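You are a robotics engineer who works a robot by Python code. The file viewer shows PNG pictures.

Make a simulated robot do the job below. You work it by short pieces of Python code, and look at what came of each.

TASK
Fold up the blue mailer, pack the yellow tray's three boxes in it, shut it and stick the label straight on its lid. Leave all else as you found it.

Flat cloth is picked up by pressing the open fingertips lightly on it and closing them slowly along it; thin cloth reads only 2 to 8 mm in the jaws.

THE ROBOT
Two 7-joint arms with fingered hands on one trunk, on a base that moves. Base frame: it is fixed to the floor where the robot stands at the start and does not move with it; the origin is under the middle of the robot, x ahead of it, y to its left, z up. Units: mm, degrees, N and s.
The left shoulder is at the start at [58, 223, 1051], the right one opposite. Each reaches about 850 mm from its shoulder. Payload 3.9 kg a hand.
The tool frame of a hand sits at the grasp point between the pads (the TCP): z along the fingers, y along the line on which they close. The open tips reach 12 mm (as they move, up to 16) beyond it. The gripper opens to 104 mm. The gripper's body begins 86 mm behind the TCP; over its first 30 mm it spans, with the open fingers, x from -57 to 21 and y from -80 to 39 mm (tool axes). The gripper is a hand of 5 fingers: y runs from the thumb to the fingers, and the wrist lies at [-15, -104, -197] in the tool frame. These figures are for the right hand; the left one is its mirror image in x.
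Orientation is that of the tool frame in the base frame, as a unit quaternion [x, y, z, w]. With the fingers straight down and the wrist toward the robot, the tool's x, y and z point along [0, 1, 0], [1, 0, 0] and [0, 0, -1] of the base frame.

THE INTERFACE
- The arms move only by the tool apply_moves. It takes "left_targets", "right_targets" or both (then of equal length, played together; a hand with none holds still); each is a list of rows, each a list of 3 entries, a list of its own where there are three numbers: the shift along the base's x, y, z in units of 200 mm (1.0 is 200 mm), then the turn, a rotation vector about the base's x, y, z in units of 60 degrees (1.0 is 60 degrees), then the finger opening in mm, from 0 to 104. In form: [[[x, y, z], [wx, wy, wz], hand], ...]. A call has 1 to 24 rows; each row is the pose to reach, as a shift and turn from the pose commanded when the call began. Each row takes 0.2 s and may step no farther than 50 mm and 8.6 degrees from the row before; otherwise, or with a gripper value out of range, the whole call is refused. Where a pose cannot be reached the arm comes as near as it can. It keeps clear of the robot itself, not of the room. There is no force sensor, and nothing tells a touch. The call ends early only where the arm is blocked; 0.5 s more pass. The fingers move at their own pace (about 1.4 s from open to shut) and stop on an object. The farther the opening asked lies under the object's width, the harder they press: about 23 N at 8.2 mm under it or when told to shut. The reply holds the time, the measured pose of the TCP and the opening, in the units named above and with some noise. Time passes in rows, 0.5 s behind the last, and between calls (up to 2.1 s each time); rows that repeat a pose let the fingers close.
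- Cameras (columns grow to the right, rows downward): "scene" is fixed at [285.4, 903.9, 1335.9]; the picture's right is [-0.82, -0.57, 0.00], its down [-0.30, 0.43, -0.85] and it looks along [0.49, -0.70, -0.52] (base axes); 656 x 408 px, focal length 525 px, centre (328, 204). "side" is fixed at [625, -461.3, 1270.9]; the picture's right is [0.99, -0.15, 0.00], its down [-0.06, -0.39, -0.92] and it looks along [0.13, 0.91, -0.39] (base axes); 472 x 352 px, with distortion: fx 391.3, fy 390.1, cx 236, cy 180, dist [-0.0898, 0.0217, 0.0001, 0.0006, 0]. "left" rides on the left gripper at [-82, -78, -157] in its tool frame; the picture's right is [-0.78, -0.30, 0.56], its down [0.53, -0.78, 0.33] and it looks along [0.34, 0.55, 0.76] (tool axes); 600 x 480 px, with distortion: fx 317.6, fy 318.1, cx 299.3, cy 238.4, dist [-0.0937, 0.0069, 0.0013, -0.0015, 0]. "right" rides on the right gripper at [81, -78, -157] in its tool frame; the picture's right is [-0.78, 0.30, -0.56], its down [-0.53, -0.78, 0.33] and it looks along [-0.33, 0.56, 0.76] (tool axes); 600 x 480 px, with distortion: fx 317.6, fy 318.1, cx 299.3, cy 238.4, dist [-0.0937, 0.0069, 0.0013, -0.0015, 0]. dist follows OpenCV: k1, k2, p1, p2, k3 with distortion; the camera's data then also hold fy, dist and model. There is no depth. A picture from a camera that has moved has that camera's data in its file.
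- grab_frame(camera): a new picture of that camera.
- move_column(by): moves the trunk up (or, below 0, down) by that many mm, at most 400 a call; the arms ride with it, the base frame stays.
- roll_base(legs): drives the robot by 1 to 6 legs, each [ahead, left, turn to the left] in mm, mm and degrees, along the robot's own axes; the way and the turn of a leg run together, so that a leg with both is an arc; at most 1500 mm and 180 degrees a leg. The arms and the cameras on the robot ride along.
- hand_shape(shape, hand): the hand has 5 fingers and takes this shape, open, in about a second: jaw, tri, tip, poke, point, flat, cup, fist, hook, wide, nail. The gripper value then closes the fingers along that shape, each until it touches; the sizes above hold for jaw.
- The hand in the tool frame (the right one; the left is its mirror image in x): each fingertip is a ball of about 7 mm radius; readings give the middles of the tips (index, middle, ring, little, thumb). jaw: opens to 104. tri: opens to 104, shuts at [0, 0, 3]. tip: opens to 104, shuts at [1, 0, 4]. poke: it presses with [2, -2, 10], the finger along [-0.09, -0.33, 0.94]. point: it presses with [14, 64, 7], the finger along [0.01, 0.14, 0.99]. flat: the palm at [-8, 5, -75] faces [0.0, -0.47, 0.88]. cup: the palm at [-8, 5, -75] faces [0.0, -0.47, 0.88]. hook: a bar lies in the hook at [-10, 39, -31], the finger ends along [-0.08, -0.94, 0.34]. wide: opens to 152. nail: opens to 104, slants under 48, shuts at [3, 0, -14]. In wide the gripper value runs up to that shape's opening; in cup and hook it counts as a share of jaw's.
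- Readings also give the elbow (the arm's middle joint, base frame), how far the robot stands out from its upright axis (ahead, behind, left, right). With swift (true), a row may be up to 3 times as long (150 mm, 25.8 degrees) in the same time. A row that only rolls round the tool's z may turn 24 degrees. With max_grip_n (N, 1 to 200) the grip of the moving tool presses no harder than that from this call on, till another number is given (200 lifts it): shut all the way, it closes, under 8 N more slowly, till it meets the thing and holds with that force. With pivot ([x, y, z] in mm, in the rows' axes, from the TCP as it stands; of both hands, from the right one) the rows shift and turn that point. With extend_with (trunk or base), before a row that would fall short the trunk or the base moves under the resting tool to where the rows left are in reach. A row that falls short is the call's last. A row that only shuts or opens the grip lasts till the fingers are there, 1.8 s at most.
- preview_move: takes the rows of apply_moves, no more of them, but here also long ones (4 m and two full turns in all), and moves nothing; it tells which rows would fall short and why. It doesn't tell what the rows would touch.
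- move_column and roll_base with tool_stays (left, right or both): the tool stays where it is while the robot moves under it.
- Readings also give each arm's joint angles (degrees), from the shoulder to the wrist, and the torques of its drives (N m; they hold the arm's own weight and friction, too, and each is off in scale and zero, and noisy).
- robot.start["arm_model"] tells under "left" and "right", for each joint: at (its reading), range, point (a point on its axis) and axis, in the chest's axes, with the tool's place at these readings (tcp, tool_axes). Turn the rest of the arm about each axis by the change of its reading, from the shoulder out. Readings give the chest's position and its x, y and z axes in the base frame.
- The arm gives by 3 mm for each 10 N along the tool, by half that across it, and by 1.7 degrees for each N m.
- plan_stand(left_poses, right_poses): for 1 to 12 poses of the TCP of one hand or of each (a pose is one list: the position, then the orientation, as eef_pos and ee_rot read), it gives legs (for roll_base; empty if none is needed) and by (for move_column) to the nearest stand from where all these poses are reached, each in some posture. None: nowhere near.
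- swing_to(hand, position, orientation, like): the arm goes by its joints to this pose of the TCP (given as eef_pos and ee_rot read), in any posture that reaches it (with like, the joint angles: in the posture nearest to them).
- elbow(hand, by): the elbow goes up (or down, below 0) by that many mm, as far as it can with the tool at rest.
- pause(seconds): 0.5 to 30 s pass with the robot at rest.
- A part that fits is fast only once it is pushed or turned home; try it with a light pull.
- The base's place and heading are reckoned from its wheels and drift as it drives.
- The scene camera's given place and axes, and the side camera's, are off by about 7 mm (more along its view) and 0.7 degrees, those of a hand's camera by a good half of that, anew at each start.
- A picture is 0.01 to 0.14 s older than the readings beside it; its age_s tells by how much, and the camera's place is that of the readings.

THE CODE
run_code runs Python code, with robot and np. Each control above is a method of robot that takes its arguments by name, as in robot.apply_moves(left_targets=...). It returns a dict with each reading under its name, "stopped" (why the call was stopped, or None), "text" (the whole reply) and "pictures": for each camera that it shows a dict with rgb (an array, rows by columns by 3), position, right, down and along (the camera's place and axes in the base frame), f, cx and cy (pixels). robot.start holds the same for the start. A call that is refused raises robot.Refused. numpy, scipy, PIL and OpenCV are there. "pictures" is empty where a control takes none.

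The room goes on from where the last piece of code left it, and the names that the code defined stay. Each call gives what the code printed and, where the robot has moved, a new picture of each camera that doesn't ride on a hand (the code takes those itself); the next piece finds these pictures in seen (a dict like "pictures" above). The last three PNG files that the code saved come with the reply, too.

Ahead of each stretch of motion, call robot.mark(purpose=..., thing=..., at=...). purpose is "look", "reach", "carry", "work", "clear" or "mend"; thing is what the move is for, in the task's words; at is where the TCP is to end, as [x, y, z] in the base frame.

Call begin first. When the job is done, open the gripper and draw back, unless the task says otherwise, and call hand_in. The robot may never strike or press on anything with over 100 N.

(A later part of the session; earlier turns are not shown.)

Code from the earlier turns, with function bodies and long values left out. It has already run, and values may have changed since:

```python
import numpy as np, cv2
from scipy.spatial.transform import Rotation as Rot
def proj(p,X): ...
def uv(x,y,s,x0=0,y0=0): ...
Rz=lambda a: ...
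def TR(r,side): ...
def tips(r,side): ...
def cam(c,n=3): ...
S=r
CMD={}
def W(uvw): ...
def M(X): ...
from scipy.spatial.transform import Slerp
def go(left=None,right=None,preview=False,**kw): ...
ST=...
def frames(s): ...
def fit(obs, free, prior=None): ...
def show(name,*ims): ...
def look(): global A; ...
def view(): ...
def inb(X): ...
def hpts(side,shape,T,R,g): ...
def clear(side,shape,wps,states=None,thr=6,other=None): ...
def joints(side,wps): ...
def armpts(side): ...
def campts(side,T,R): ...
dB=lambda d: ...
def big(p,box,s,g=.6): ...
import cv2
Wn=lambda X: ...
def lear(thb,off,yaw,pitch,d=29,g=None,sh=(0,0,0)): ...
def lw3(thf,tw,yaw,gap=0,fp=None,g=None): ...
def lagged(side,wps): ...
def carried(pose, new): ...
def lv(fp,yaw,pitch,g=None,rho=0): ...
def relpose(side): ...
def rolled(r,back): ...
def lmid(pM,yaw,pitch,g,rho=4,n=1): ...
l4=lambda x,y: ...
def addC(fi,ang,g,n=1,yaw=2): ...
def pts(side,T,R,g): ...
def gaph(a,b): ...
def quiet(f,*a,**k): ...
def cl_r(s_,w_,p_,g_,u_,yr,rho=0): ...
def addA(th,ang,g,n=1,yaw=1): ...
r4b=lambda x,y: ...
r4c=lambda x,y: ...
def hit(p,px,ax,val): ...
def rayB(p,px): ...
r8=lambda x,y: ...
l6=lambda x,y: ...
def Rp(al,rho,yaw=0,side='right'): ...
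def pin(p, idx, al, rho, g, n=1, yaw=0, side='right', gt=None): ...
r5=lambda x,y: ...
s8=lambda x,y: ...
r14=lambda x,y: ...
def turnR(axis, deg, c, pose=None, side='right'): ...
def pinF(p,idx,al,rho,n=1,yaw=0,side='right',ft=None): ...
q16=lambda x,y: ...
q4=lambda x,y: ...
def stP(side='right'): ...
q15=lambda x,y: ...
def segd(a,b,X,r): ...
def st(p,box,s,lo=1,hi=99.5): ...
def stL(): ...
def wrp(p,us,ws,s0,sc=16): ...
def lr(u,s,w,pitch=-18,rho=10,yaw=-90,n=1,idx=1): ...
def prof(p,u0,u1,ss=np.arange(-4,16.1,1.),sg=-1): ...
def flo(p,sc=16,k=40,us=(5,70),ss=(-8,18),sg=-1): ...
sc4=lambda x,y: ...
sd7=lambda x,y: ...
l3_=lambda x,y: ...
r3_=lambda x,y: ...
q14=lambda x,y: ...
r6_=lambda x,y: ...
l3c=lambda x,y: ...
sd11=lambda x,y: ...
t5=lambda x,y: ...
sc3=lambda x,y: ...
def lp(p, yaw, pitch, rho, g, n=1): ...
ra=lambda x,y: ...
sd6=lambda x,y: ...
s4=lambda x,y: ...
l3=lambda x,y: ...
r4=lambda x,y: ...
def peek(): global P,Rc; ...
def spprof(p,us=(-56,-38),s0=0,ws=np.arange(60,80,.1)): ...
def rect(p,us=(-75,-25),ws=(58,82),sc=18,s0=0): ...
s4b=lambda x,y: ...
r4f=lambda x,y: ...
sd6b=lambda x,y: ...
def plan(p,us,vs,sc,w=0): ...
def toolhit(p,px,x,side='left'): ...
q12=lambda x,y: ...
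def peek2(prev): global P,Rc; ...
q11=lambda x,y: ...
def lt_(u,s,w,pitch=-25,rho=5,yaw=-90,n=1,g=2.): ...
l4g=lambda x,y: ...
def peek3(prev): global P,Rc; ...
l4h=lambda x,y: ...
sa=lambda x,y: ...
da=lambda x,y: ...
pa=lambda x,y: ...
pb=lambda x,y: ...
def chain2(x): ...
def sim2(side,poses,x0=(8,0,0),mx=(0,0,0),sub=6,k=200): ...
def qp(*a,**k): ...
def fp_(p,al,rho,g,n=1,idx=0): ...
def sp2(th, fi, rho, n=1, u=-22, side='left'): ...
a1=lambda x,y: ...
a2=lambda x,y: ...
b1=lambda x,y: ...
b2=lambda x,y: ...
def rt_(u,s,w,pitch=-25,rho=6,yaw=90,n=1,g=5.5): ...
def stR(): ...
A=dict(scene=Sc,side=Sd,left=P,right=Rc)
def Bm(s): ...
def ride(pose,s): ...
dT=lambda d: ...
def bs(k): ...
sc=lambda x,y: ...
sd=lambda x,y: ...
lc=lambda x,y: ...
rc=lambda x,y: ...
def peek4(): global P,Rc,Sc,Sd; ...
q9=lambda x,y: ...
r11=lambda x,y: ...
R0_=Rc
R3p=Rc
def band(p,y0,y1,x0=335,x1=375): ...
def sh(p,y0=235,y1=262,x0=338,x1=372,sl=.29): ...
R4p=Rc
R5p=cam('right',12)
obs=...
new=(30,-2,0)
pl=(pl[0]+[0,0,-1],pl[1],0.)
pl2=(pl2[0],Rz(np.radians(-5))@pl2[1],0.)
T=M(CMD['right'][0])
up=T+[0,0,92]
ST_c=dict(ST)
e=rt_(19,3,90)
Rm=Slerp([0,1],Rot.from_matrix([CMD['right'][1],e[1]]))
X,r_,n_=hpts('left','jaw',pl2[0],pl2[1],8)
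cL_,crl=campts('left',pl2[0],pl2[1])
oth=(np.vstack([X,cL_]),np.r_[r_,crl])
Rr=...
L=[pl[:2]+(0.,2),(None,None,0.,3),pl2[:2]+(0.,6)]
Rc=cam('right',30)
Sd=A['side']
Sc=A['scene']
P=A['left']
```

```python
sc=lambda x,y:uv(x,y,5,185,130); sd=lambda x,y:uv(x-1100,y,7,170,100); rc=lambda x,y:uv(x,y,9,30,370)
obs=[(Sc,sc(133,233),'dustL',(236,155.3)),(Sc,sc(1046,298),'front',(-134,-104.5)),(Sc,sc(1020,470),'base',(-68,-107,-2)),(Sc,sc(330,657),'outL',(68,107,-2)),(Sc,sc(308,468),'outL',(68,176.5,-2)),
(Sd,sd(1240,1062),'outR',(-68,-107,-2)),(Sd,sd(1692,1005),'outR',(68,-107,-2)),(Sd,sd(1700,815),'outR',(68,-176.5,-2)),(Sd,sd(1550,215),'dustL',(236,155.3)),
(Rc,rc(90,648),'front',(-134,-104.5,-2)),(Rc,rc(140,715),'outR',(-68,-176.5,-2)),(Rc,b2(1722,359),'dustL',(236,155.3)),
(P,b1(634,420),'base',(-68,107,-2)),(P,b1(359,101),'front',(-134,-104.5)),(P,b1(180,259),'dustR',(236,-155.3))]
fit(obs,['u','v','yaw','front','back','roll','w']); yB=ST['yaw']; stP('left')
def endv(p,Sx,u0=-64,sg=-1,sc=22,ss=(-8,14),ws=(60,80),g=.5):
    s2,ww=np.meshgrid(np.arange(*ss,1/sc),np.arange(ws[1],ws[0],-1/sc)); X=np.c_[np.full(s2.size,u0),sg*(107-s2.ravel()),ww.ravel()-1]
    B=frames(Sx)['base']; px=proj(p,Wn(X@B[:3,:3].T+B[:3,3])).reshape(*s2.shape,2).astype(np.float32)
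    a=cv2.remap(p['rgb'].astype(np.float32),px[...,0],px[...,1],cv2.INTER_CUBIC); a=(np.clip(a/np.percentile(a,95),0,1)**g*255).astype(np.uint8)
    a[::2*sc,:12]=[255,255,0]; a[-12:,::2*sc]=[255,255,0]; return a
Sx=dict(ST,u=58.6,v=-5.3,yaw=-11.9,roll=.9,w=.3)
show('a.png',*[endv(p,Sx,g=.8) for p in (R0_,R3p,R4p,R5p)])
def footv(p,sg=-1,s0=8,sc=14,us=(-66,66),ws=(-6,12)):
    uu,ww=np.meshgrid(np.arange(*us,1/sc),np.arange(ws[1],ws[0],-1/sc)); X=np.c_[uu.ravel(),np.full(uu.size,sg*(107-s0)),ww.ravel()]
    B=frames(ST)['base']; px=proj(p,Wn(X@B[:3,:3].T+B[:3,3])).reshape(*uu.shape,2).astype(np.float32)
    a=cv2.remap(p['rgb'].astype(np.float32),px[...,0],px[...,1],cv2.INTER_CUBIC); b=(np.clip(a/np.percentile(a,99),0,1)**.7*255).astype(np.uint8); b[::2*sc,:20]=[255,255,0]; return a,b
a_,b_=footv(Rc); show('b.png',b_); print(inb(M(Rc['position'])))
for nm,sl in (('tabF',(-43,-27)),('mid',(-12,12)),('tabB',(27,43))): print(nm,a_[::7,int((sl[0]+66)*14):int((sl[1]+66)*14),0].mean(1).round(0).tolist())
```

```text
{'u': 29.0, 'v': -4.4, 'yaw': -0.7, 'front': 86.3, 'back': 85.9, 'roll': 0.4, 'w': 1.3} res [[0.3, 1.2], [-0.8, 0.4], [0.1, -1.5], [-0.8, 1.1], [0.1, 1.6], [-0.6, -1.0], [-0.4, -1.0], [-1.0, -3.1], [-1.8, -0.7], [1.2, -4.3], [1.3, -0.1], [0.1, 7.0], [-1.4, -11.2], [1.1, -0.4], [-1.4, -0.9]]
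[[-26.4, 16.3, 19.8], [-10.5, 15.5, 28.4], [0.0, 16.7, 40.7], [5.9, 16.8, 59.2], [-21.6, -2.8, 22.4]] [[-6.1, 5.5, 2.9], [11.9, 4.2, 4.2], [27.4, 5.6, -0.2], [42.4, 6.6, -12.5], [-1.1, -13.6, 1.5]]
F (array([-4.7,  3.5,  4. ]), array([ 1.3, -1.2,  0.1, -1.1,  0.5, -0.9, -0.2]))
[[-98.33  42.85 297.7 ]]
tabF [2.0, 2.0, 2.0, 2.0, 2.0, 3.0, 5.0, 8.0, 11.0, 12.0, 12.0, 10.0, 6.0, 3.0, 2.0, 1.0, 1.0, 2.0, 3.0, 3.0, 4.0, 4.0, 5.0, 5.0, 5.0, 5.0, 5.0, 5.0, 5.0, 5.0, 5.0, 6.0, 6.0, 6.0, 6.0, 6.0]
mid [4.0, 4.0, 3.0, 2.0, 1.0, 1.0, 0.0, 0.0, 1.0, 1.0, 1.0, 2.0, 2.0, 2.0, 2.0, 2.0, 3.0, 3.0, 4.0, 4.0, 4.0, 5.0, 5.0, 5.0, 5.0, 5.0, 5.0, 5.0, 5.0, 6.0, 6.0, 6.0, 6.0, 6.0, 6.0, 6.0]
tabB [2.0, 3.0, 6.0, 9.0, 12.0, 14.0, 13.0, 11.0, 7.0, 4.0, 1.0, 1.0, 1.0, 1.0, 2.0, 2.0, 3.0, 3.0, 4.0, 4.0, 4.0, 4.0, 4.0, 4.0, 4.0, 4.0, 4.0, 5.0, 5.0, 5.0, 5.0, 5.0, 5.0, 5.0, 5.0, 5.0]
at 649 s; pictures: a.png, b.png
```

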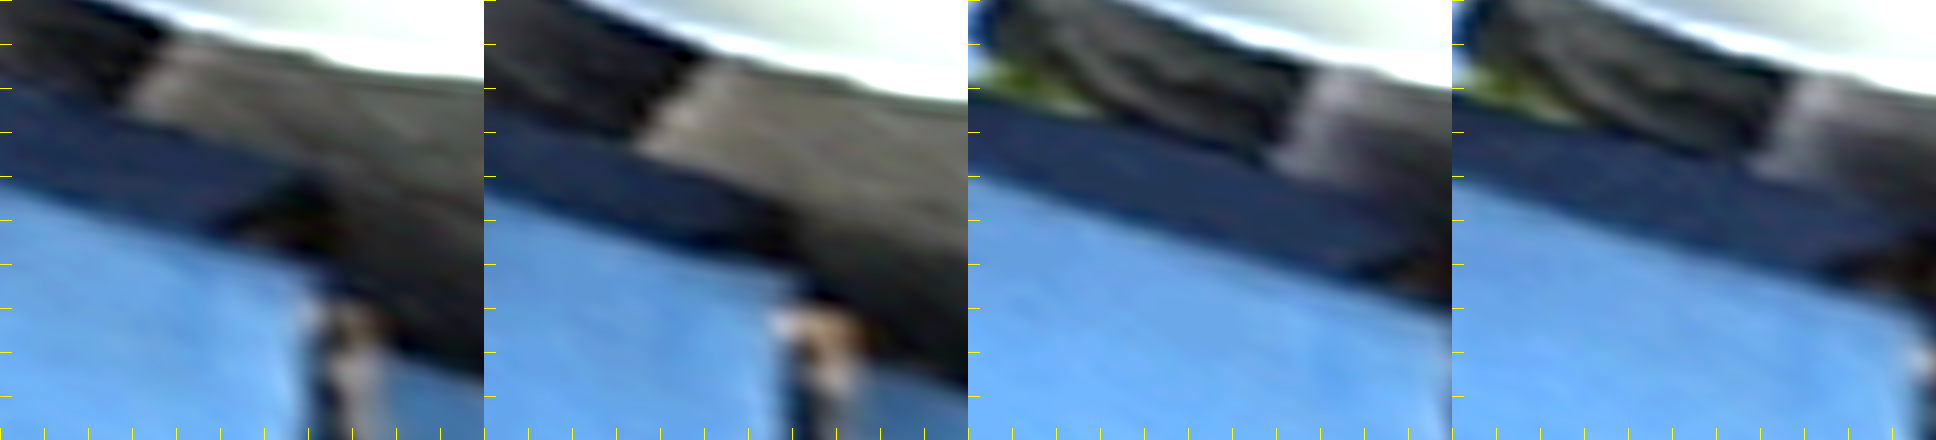

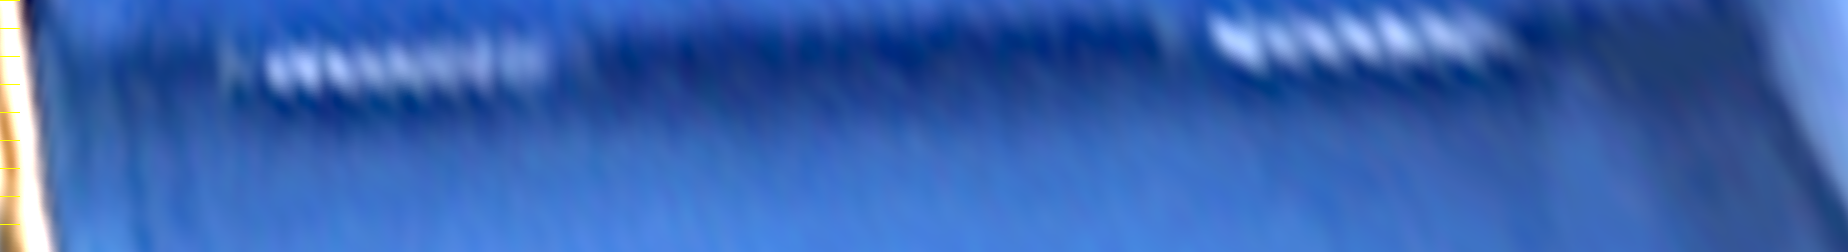

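```python
for nm,sl in (('tabF',(-43,-27)),('mid',(-12,12)),('tabB',(27,43))): print(nm,a_[::7,int((sl[0]+66)*14):int((sl[1]+66)*14),1].mean(1).round(0).tolist())
ST.update(roll=0,w=0)
obs2=[o for i,o in enumerate(obs) if i not in (9,10,11)]
fit(obs2,['u','v','yaw','front','back']); yB=ST['yaw']; stP('left'); view()
```

```text
tabF [9.0, 9.0, 8.0, 8.0, 8.0, 9.0, 11.0, 13.0, 16.0, 17.0, 17.0, 14.0, 11.0, 8.0, 6.0, 5.0, 6.0, 6.0, 7.0, 8.0, 9.0, 10.0, 10.0, 11.0, 11.0, 12.0, 12.0, 12.0, 12.0, 13.0, 13.0, 13.0, 14.0, 14.0, 14.0, 14.0]
mid [10.0, 9.0, 8.0, 7.0, 6.0, 5.0, 4.0, 4.0, 4.0, 4.0, 4.0, 5.0, 5.0, 6.0, 6.0, 7.0, 7.0, 8.0, 9.0, 9.0, 10.0, 11.0, 11.0, 11.0, 12.0, 12.0, 12.0, 13.0, 13.0, 13.0, 14.0, 14.0, 14.0, 14.0, 14.0, 14.0]
tabB [8.0, 9.0, 11.0, 14.0, 17.0, 19.0, 18.0, 15.0, 11.0, 8.0, 5.0, 5.0, 4.0, 5.0, 6.0, 6.0, 7.0, 8.0, 8.0, 9.0, 9.0, 9.0, 9.0, 10.0, 10.0, 10.0, 10.0, 10.0, 11.0, 11.0, 11.0, 11.0, 12.0, 12.0, 12.0, 12.0]
{'u': 31.1, 'v': -4.7, 'yaw': -2.1, 'front': 86.2, 'back': 85.6} res [[-2.7, 1.4], [-1.2, 1.2], [-0.1, -0.9], [-2.3, 0.5], [-1.7, 1.4], [-0.8, -1.1], [-0.3, -0.3], [-0.9, -2.5], [0.8, 0.1], [-1.9, -3.5], [1.9, 0.1], [-1.2, -1.7]]
[[-30.7, 16.8, 21.8], [-14.8, 15.7, 30.4], [-4.3, 16.8, 42.6], [1.6, 16.9, 61.1], [-26.4, -2.3, 24.5]] [[-6.1, 5.5, 2.9], [11.9, 4.2, 4.2], [27.4, 5.6, -0.2], [42.4, 6.6, -12.5], [-1.1, -13.6, 1.5]]
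F (array([-4.7,  3.5,  4. ]), array([ 1.3, -1.2,  0.1, -1.1,  0.5, -0.9, -0.2]))
at 649 s; pictures: a.png, b.png
```

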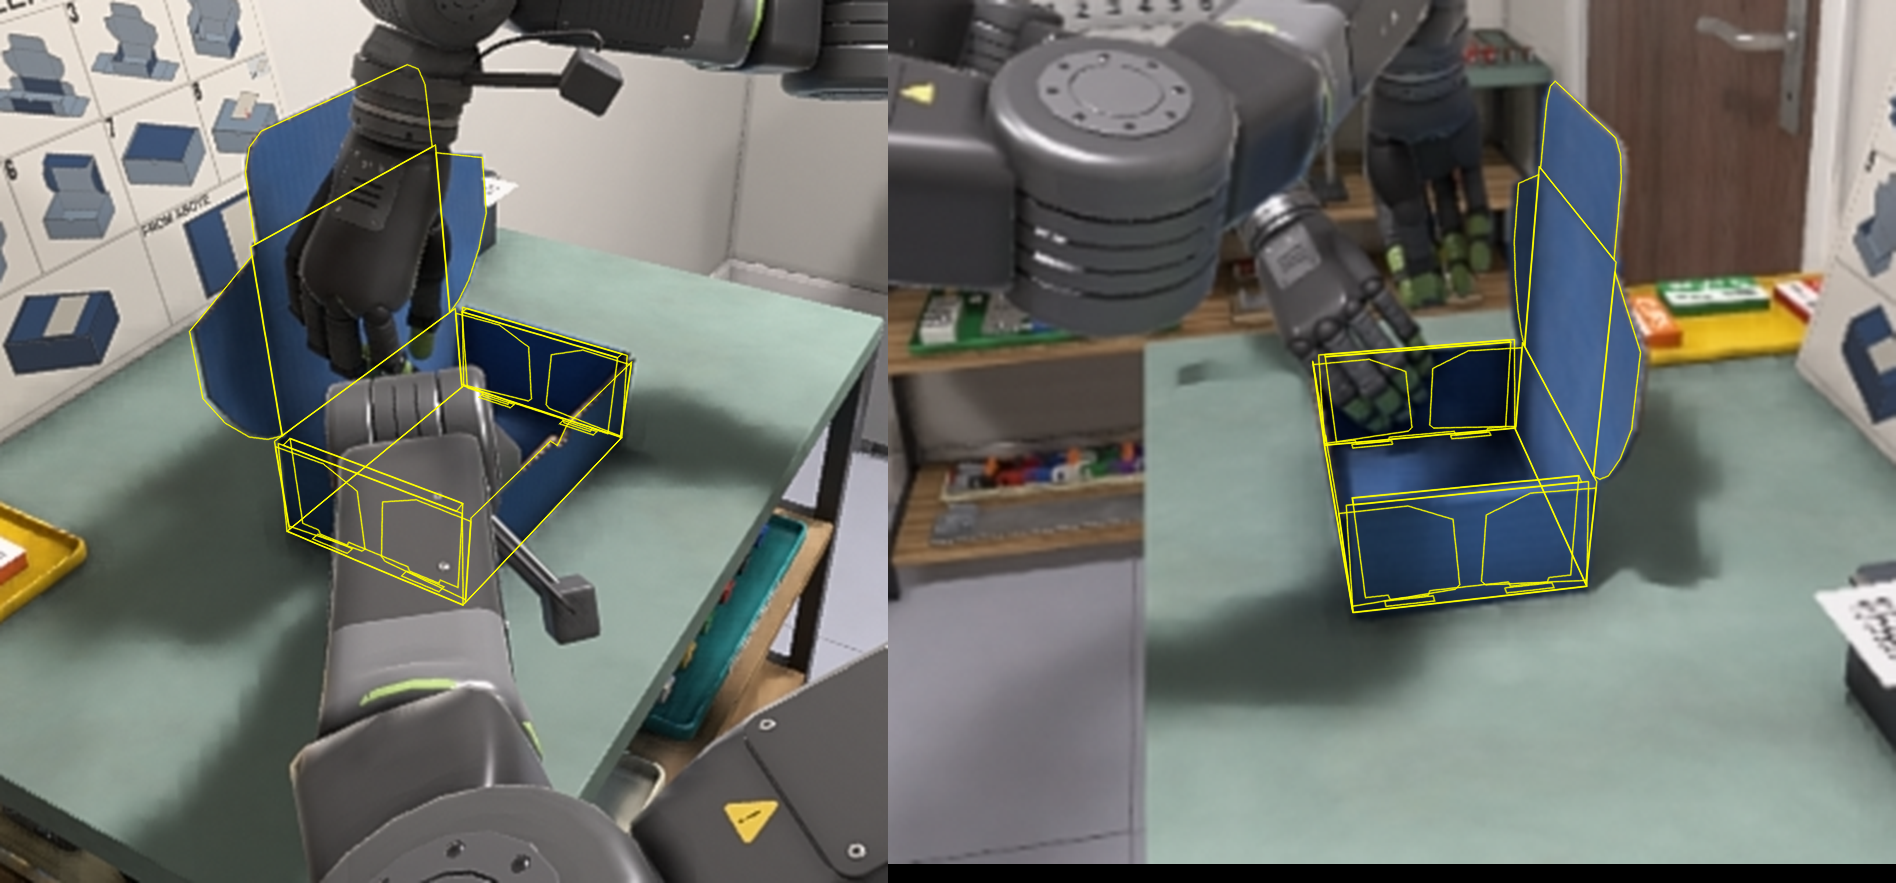

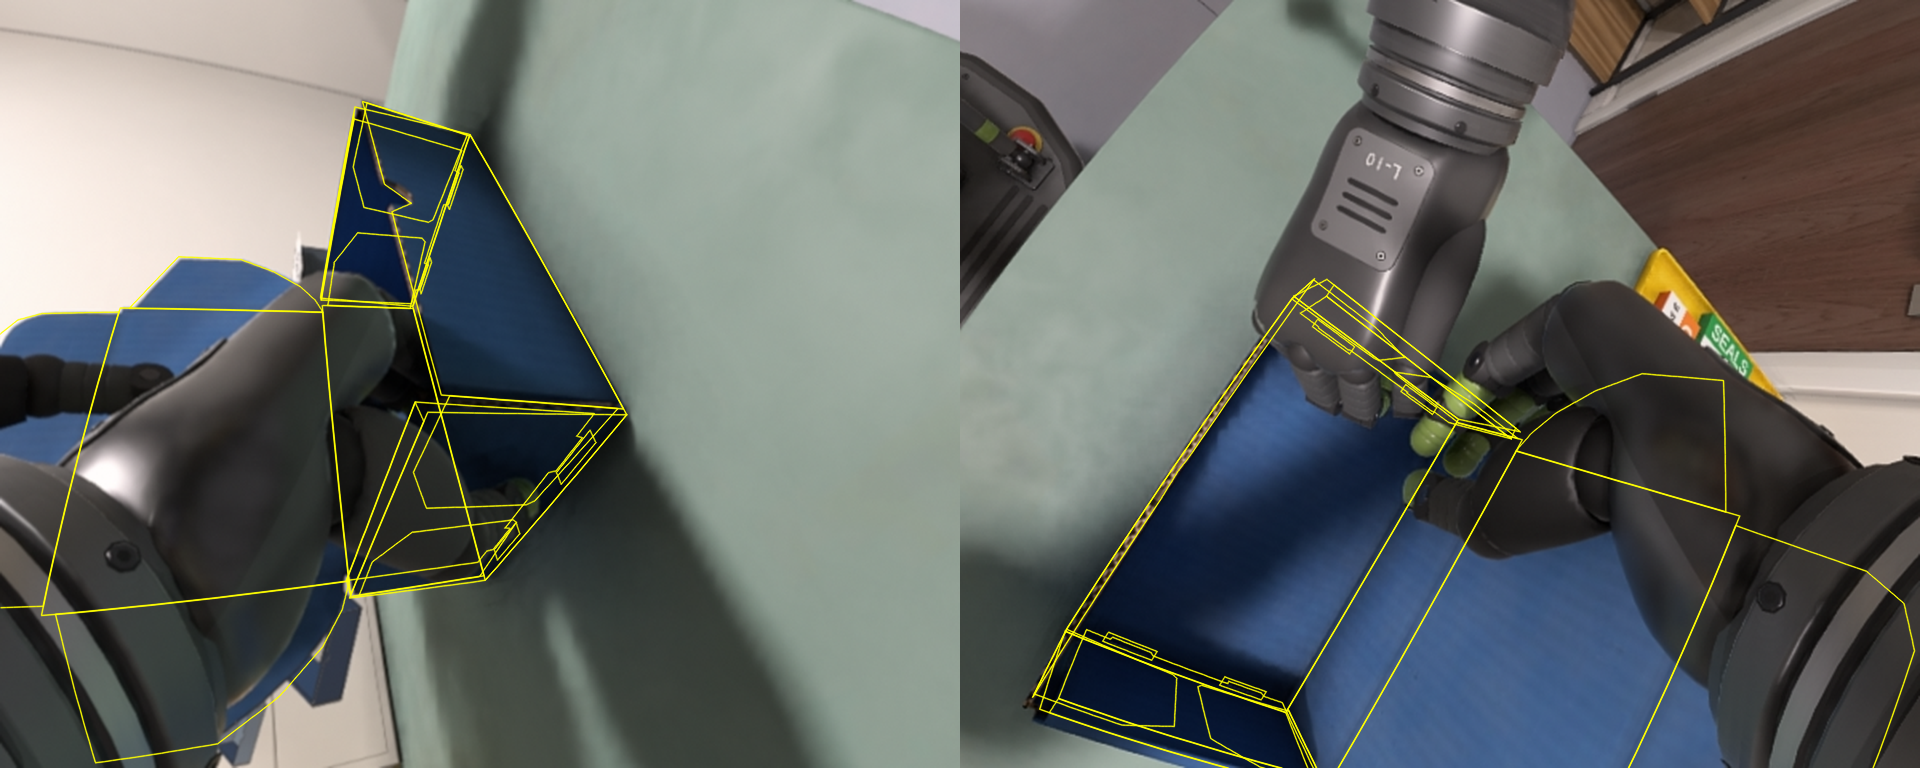

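```python
ST.update(u=29.5,v=-9.5,yaw=-1); yB=-1
e=rt_(17,5,91)
Rr=[(e[0]+dB([1,-12,18]),e[1],5.5,2),e[:3]+(2,)]
XL,rL=armpts('left'); cL_,crl=campts('left',M(TR(S,'left')[0]),TR(S,'left')[1]); XL=np.vstack([XL,cL_]); rL=np.r_[rL,crl]
clear('right','jaw',Rr,None,thr=12,other=(XL,rL))
robot.mark(purpose='reach',thing='blue mailer left side wall (its top, with the right thumb)',at=[float(x) for x in W(e[0])])
go(right=Rr,max_grip_n=200); tq_f=np.array(S['right_joint torques']); stR()
def peek5():
    global P,Rc,Sd
    P=cam('left',12); Rc=cam('right',10); Sd=cam('side',20)
    show('a.png',big(Rc,(220,240,330,350),9,g=.45),st(Sd,(185,165,245,215),16))
    show('b.png',big(P,(225,215,295,305),11,g=.35))
peek5(); Q0_=P
```

```text
[[12.0, -12.7, 81.1], [28.9, -12.7, 82.8], [44.5, -15.3, 87.7], [58.4, -22.1, 99.6], [17.0, 5.0, 91.0]]
0 wp 0 {'hand': (6.4, 'i2')}
1 wp 0 {'dustL': (10.6, 'l2')}
2 wp 1 {'dustL': (10.4, 'l2')}
3 wp 1 {'outL': (8.2, 'i2'), 'spL': (8.2, 'i2'), 'dustL': (10.2, 'l2'), 'inL': (11.6, 't2')}
left tcp [ 7.6  91.97 26.11] err [ 1.4  -0.83  0.83] 1.3deg g 5.4 q [ 60.  48. -77. 105.  73. -34. -52.] tq [12.31, 2.93, 5.53, 2.36, 0.34, 0.42, -0.02]
   tips [[3.6, 86.4, 20.7], [19.5, 87.0, 29.3], [30.0, 85.4, 41.5], [35.9, 85.1, 60.0], [8.6, 105.4, 23.4]]
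right tcp [ 48.5  103.12  88.51] err [-0.15  0.18  0.26] 1.3deg g 4.8 q [ 84.  -9. -81.  48.  80. -79. -35.] tq [17.54, 0.79, 5.0, 2.04, -0.01, 0.53, 0.21]
   tips [[44.0, 110.0, 79.7], [60.1, 110.7, 82.0], [76.2, 112.0, 86.4], [91.3, 118.8, 97.6], [49.1, 93.2, 90.3]]
  >> right joints allow a turn about the tool's z of: [90.0, -20.0]
R [[12.4, -12.7, 80.7], [28.5, -13.8, 83.0], [44.6, -15.3, 87.4], [59.6, -22.3, 98.6], [17.8, 4.0, 91.3]] [[5.3, 9.7, 4.8], [-10.9, 10.1, 3.7], [-27.4, 10.1, 0.5], [-43.4, 12.3, -11.2], [-0.8, -9.8, 2.5]]
FR [0. 0. 0.]
L [[-27.6, 11.5, 21.7], [-11.7, 10.7, 30.3], [-1.2, 12.1, 42.5], [4.7, 12.3, 61.0], [-22.9, -7.5, 24.4]] [5.5, 4.2, 5.6, 6.6, -13.6]
at 651 s; pictures: scene, side, a.png, b.png
```

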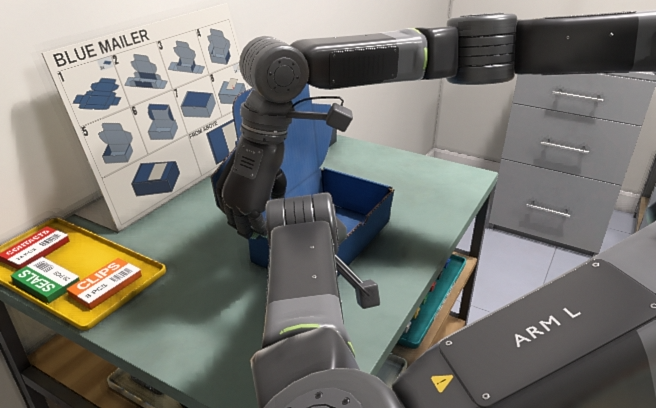

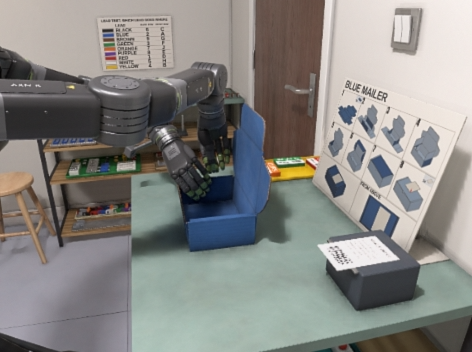

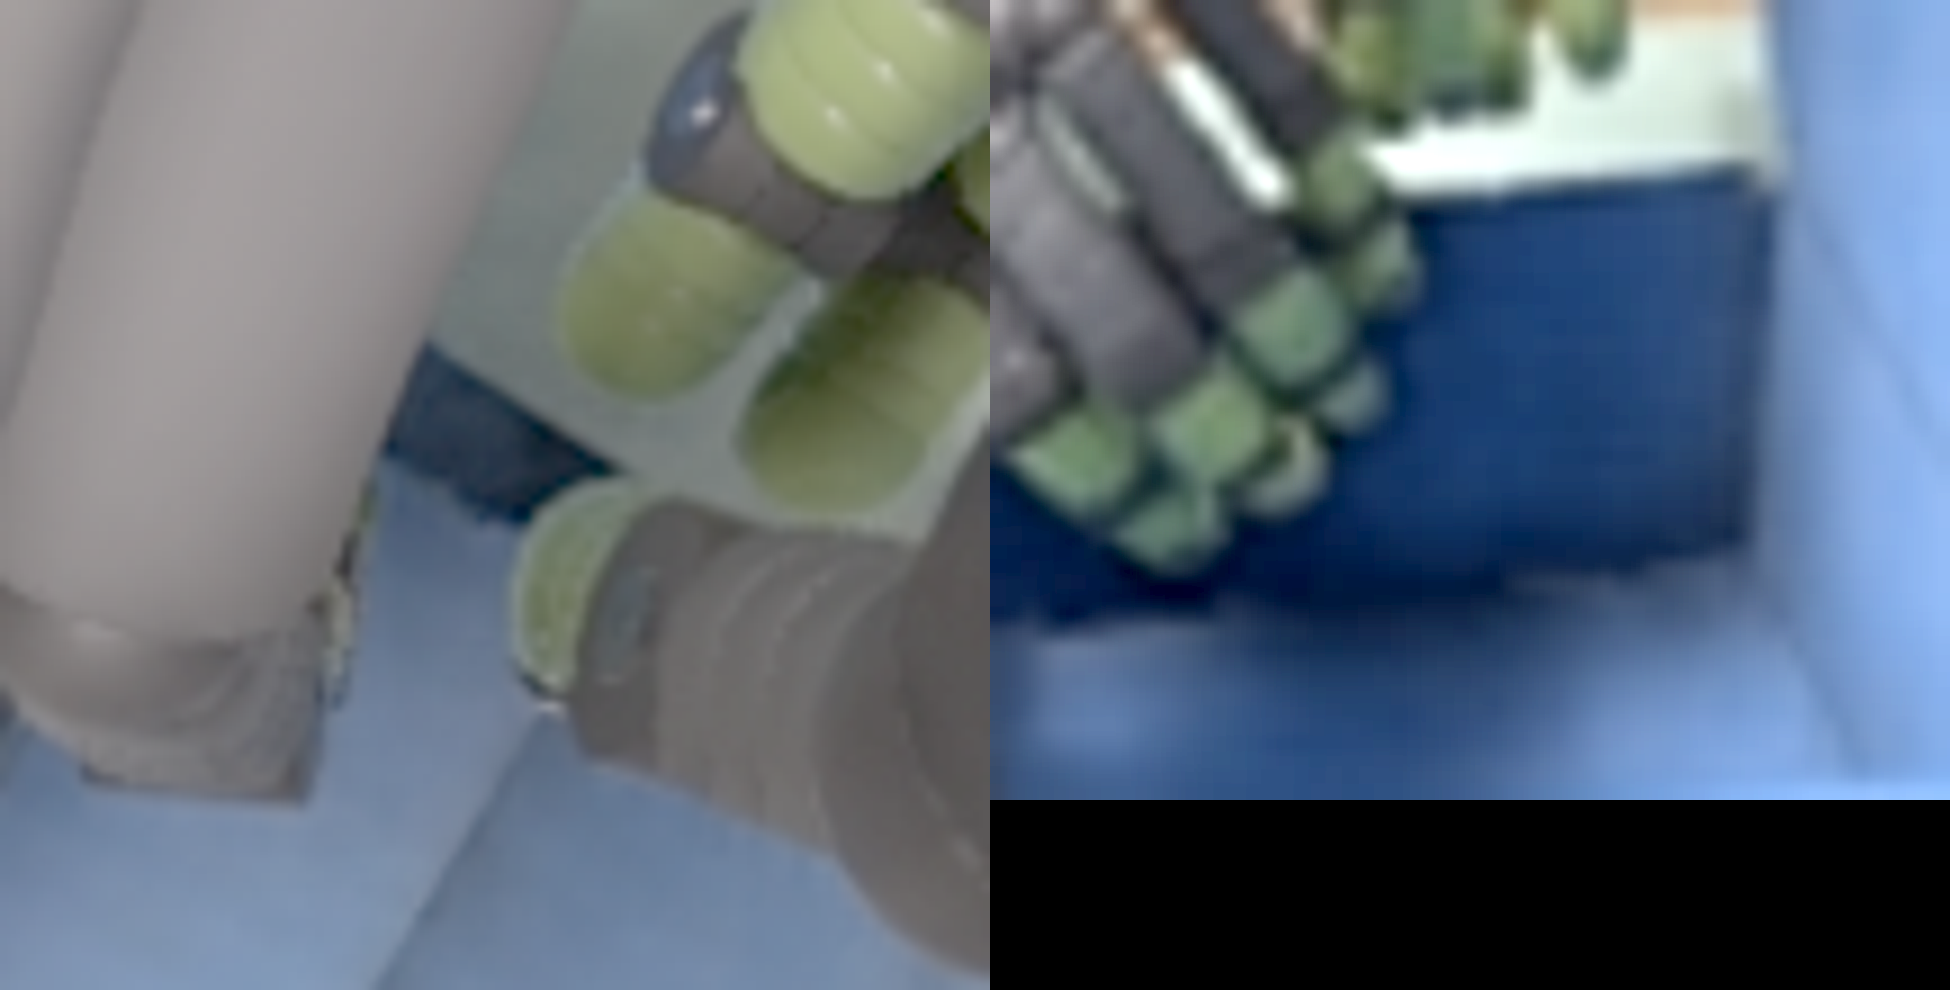

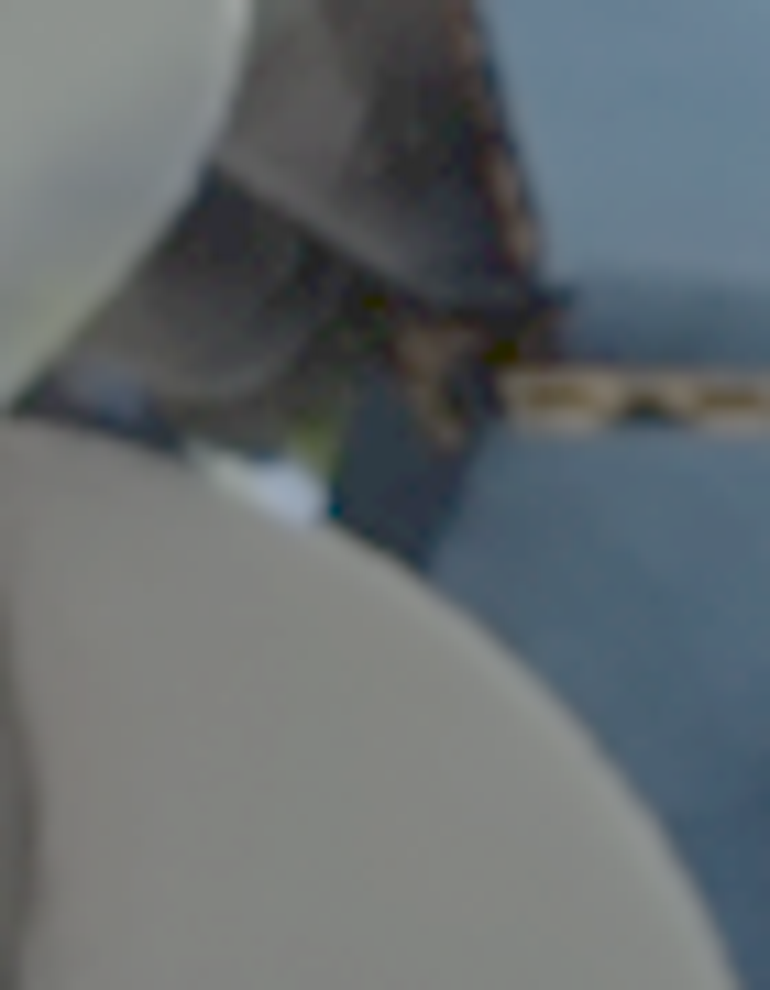

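```python
r9=lambda x,y:np.array(uv(x,y,9,220,240))
for nm,px,w_ in (('inner',(385,458),72),('inner',(510,528),72),('outer',(428,342),68.5),('outer',(620,470),68.5)):
    X=hit(Rc,r9(*px),2,w_); print(nm,round(X[0],1),round(107-X[1],1))
print(inb(M(Rc['position'])),inb(M(P['position'])))
# thumb centre in the same picture
print(proj(Rc,tips(S,'right')[4:5]),r9(600,590))
```

```text
inner 2.2 4.0
inner 13.7 3.6
outer 1.9 -4.7
outer 20.9 -4.3
[[-82.86 103.33 260.74]] [[-164.62  197.05  114.02]]
[[292.74 309.07]] [286.22 305.11]
at 651 s; pictures: none, as the robot has not moved
```

```python
T=M(CMD['right'][0])
go(left=[(None,None,0.,1)],max_grip_n=4)
Rr=[(T+dB([0,-.3,-9]),None,None,2),(T+dB([.5,-2.3,-25]),None,None,5)]
robot.mark(purpose='work',thing='blue mailer left side wall: press its top down',at=[float(x) for x in W(Rr[-1][0])])
go(right=Rr); stR(); peek5(); Q1_=P
def shL(p): return sh(p,y0=245,y1=268,x0=245,x1=279,sl=-.33)
show('l.png',*[np.pad(shL(p),((0,6),(0,6),(0,0))) for p in (Q0_,Q1_)])
```

```text
left tcp [ 7.79 90.65 26.51] err [ 1.58 -2.15  1.23] 1.3deg g 5.6 q [ 60.  48. -77. 105.  73. -34. -52.] tq [12.5, 2.9, 5.75, 1.77, 0.28, 0.39, -0.09]
   tips [[4.2, 85.4, 20.7], [19.7, 85.6, 29.7], [30.2, 84.1, 41.9], [36.1, 83.9, 60.5], [9.2, 105.9, 23.2]]
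right tcp [ 48.47 102.73  88.61] err [-0.18 -0.22  0.36] 1.3deg g 4.8 q [ 84.  -9. -81.  48.  80. -79. -35.] tq [18.73, 0.43, 4.69, 2.72, 0.13, 0.42, 0.11]
   tips [[44.0, 109.6, 79.8], [60.0, 110.4, 82.1], [76.2, 111.6, 86.5], [91.3, 118.4, 97.7], [49.1, 92.8, 90.4]]
  >> left joints allow a turn about the tool's z of: [50.0, -120.0]
left tcp [ 7.5  90.77 26.01] err [ 1.29 -2.03  0.73] 1.3deg g 6.9 q [ 60.  48. -77. 105.  73. -34. -52.] tq [13.48, 3.42, 5.55, 2.06, 0.22, 0.6, -0.14]
   tips [[3.7, 83.9, 19.3], [19.6, 85.5, 28.8], [29.9, 84.3, 41.4], [35.8, 84.0, 59.9], [9.0, 106.0, 22.7]]
right tcp [49.13 99.86 62.71] err [ 0.02 -0.78 -0.54] 1.4deg g 5.5 q [ 84.  -8. -86.  47.  83. -74. -35.] tq [17.15, 0.79, 3.83, 2.09, 0.2, 0.41, 0.22]
   tips [[44.7, 106.8, 53.9], [60.7, 107.5, 56.2], [76.9, 108.8, 60.7], [91.9, 115.5, 71.9], [48.2, 85.7, 65.2]]
  >> right joints allow a turn about the tool's z of: [70.0, -20.0]
R [[13.1, -9.5, 54.9], [29.2, -10.5, 57.2], [45.3, -12.1, 61.7], [60.2, -19.1, 72.9], [17.1, 11.5, 66.2]] [[5.3, 9.7, 4.8], [-10.9, 10.1, 3.7], [-27.4, 10.1, 0.5], [-43.4, 12.3, -11.2], [0.6, -14.0, 3.5]]
FR [0.7 0.5 1.1]
L [[-27.4, 14.1, 20.3], [-11.6, 12.2, 29.8], [-1.2, 13.2, 42.4], [4.7, 13.4, 60.9], [-22.6, -8.1, 23.7]] [6.7, 4.4, 5.6, 6.6, -15.5]
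at 653 s; pictures: scene, side, a.png, b.png, l.png
```

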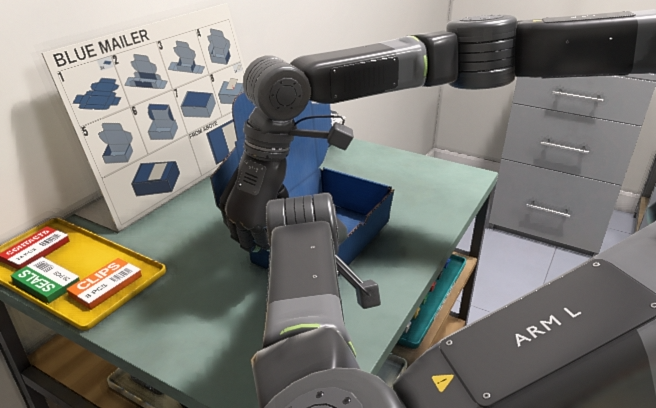

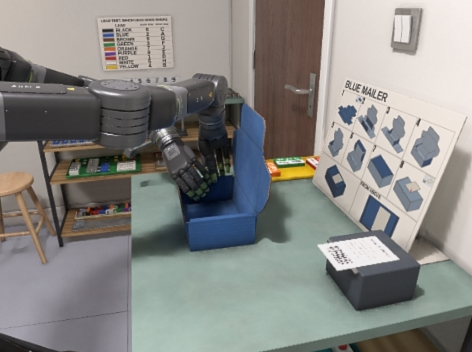

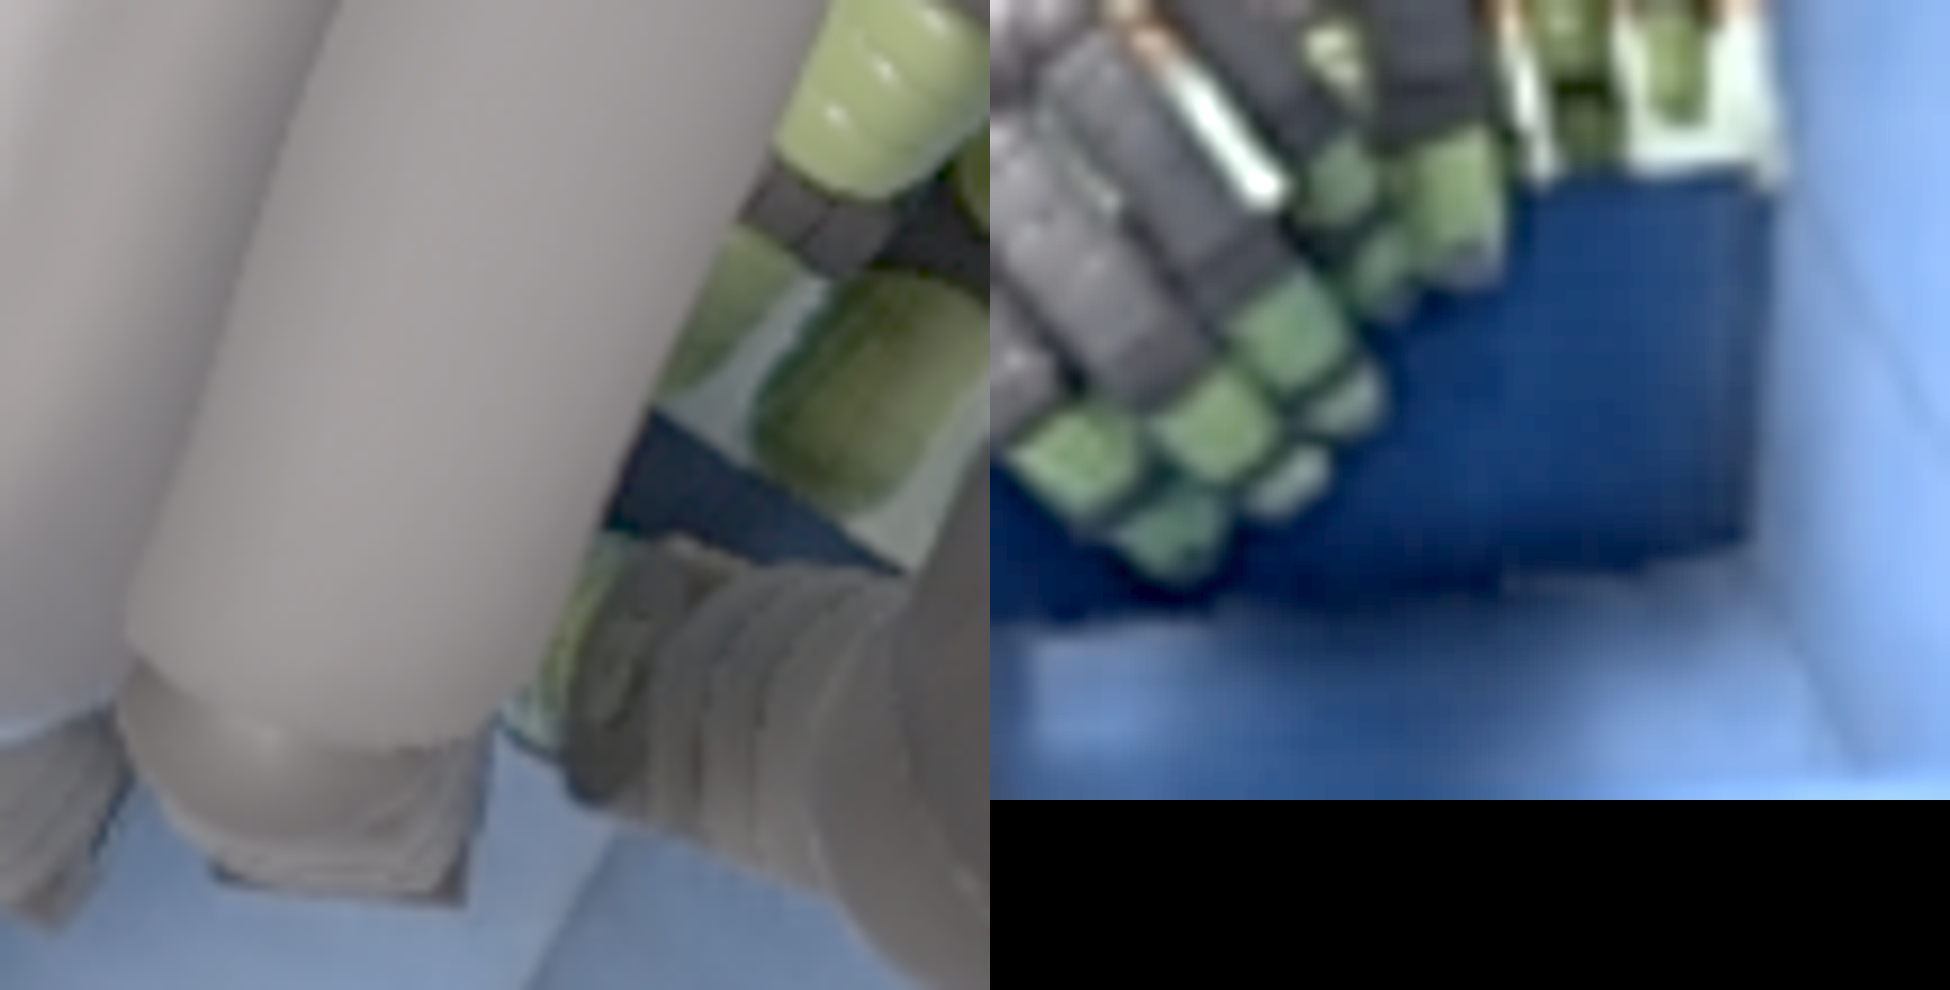

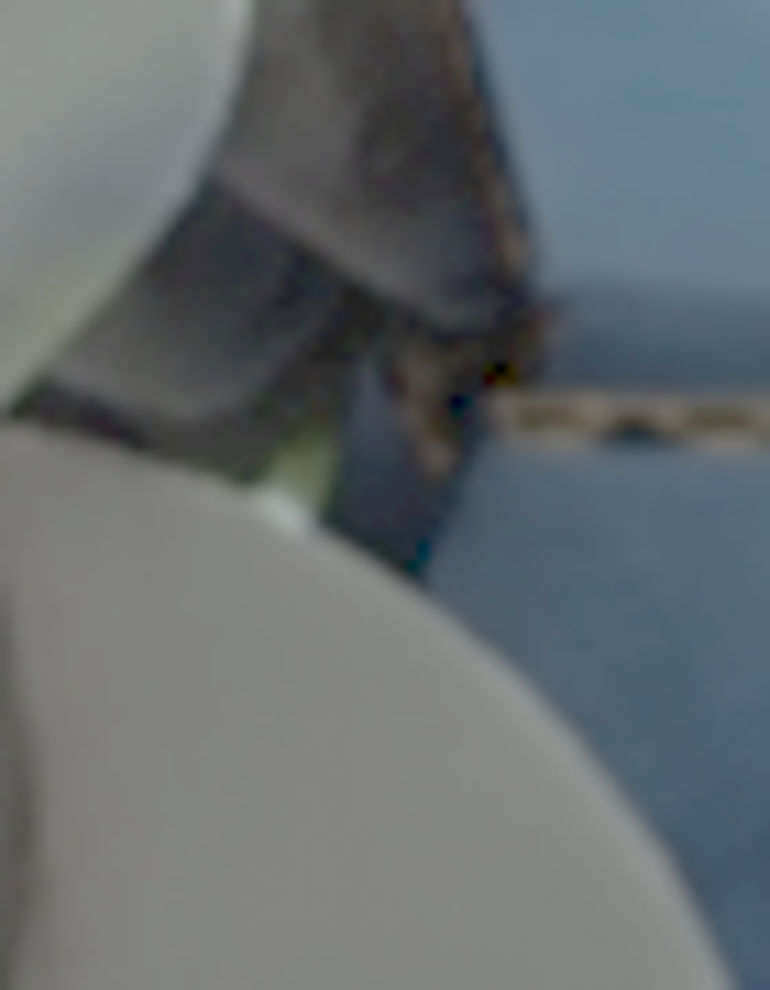

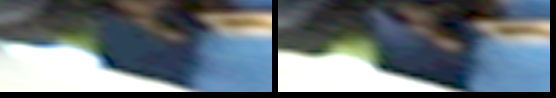

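```python
Rr=[(M(CMD['right'][0])+dB([0,-1,0]),None,16.,1),(T+dB([1,-2,-3]),None,16.,2),(T+dB([2,1.8,-5]),None,5.5,2),(None,None,5.5,1)]
robot.mark(purpose='mend',thing='blue mailer left side wall (its top, with the right thumb)',at=[float(x) for x in W(Rr[2][0])])
go(right=Rr); tq_f=np.array(S['right_joint torques']); stR(); peek5()
```

```text
left tcp [ 7.54 91.17 26.11] err [ 1.33 -1.63  0.83] 1.3deg g 6.9 q [ 60.  48. -77. 105.  73. -34. -52.] tq [13.25, 2.7, 5.87, 1.81, 0.26, 0.67, -0.16]
   tips [[3.4, 85.1, 18.8], [19.6, 86.4, 29.4], [30.0, 84.7, 41.5], [35.9, 84.4, 60.0], [9.0, 106.4, 22.8]]
right tcp [ 51.8  105.25  83.11] err [ 1.11  0.54 -0.14] 1.4deg g 6.2 q [ 85.  -9. -84.  46.  83. -76. -36.] tq [18.37, -0.03, 4.82, 2.27, 0.08, 0.51, 0.18]
   tips [[47.3, 112.2, 74.3], [63.4, 112.9, 76.6], [79.6, 114.1, 81.0], [94.6, 120.8, 92.3], [51.3, 94.7, 84.5]]
  >> right joints allow a turn about the tool's z of: [80.0, -20.0]
R [[15.7, -15.0, 75.3], [31.7, -16.0, 77.6], [47.9, -17.4, 82.0], [62.9, -24.4, 93.3], [20.0, 2.4, 85.5]] [[5.3, 9.7, 4.8], [-10.9, 10.1, 3.7], [-27.4, 10.1, 0.5], [-43.4, 12.3, -11.2], [0.3, -10.2, 3.0]]
FR [0. 0. 0.]
L [[-27.7, 12.9, 19.8], [-11.6, 11.3, 30.4], [-1.2, 12.8, 42.5], [4.7, 13.0, 61.0], [-22.5, -8.5, 23.8]] [5.9, 4.0, 5.6, 6.6, -15.5]
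at 655 s; pictures: scene, side, a.png, b.png
```

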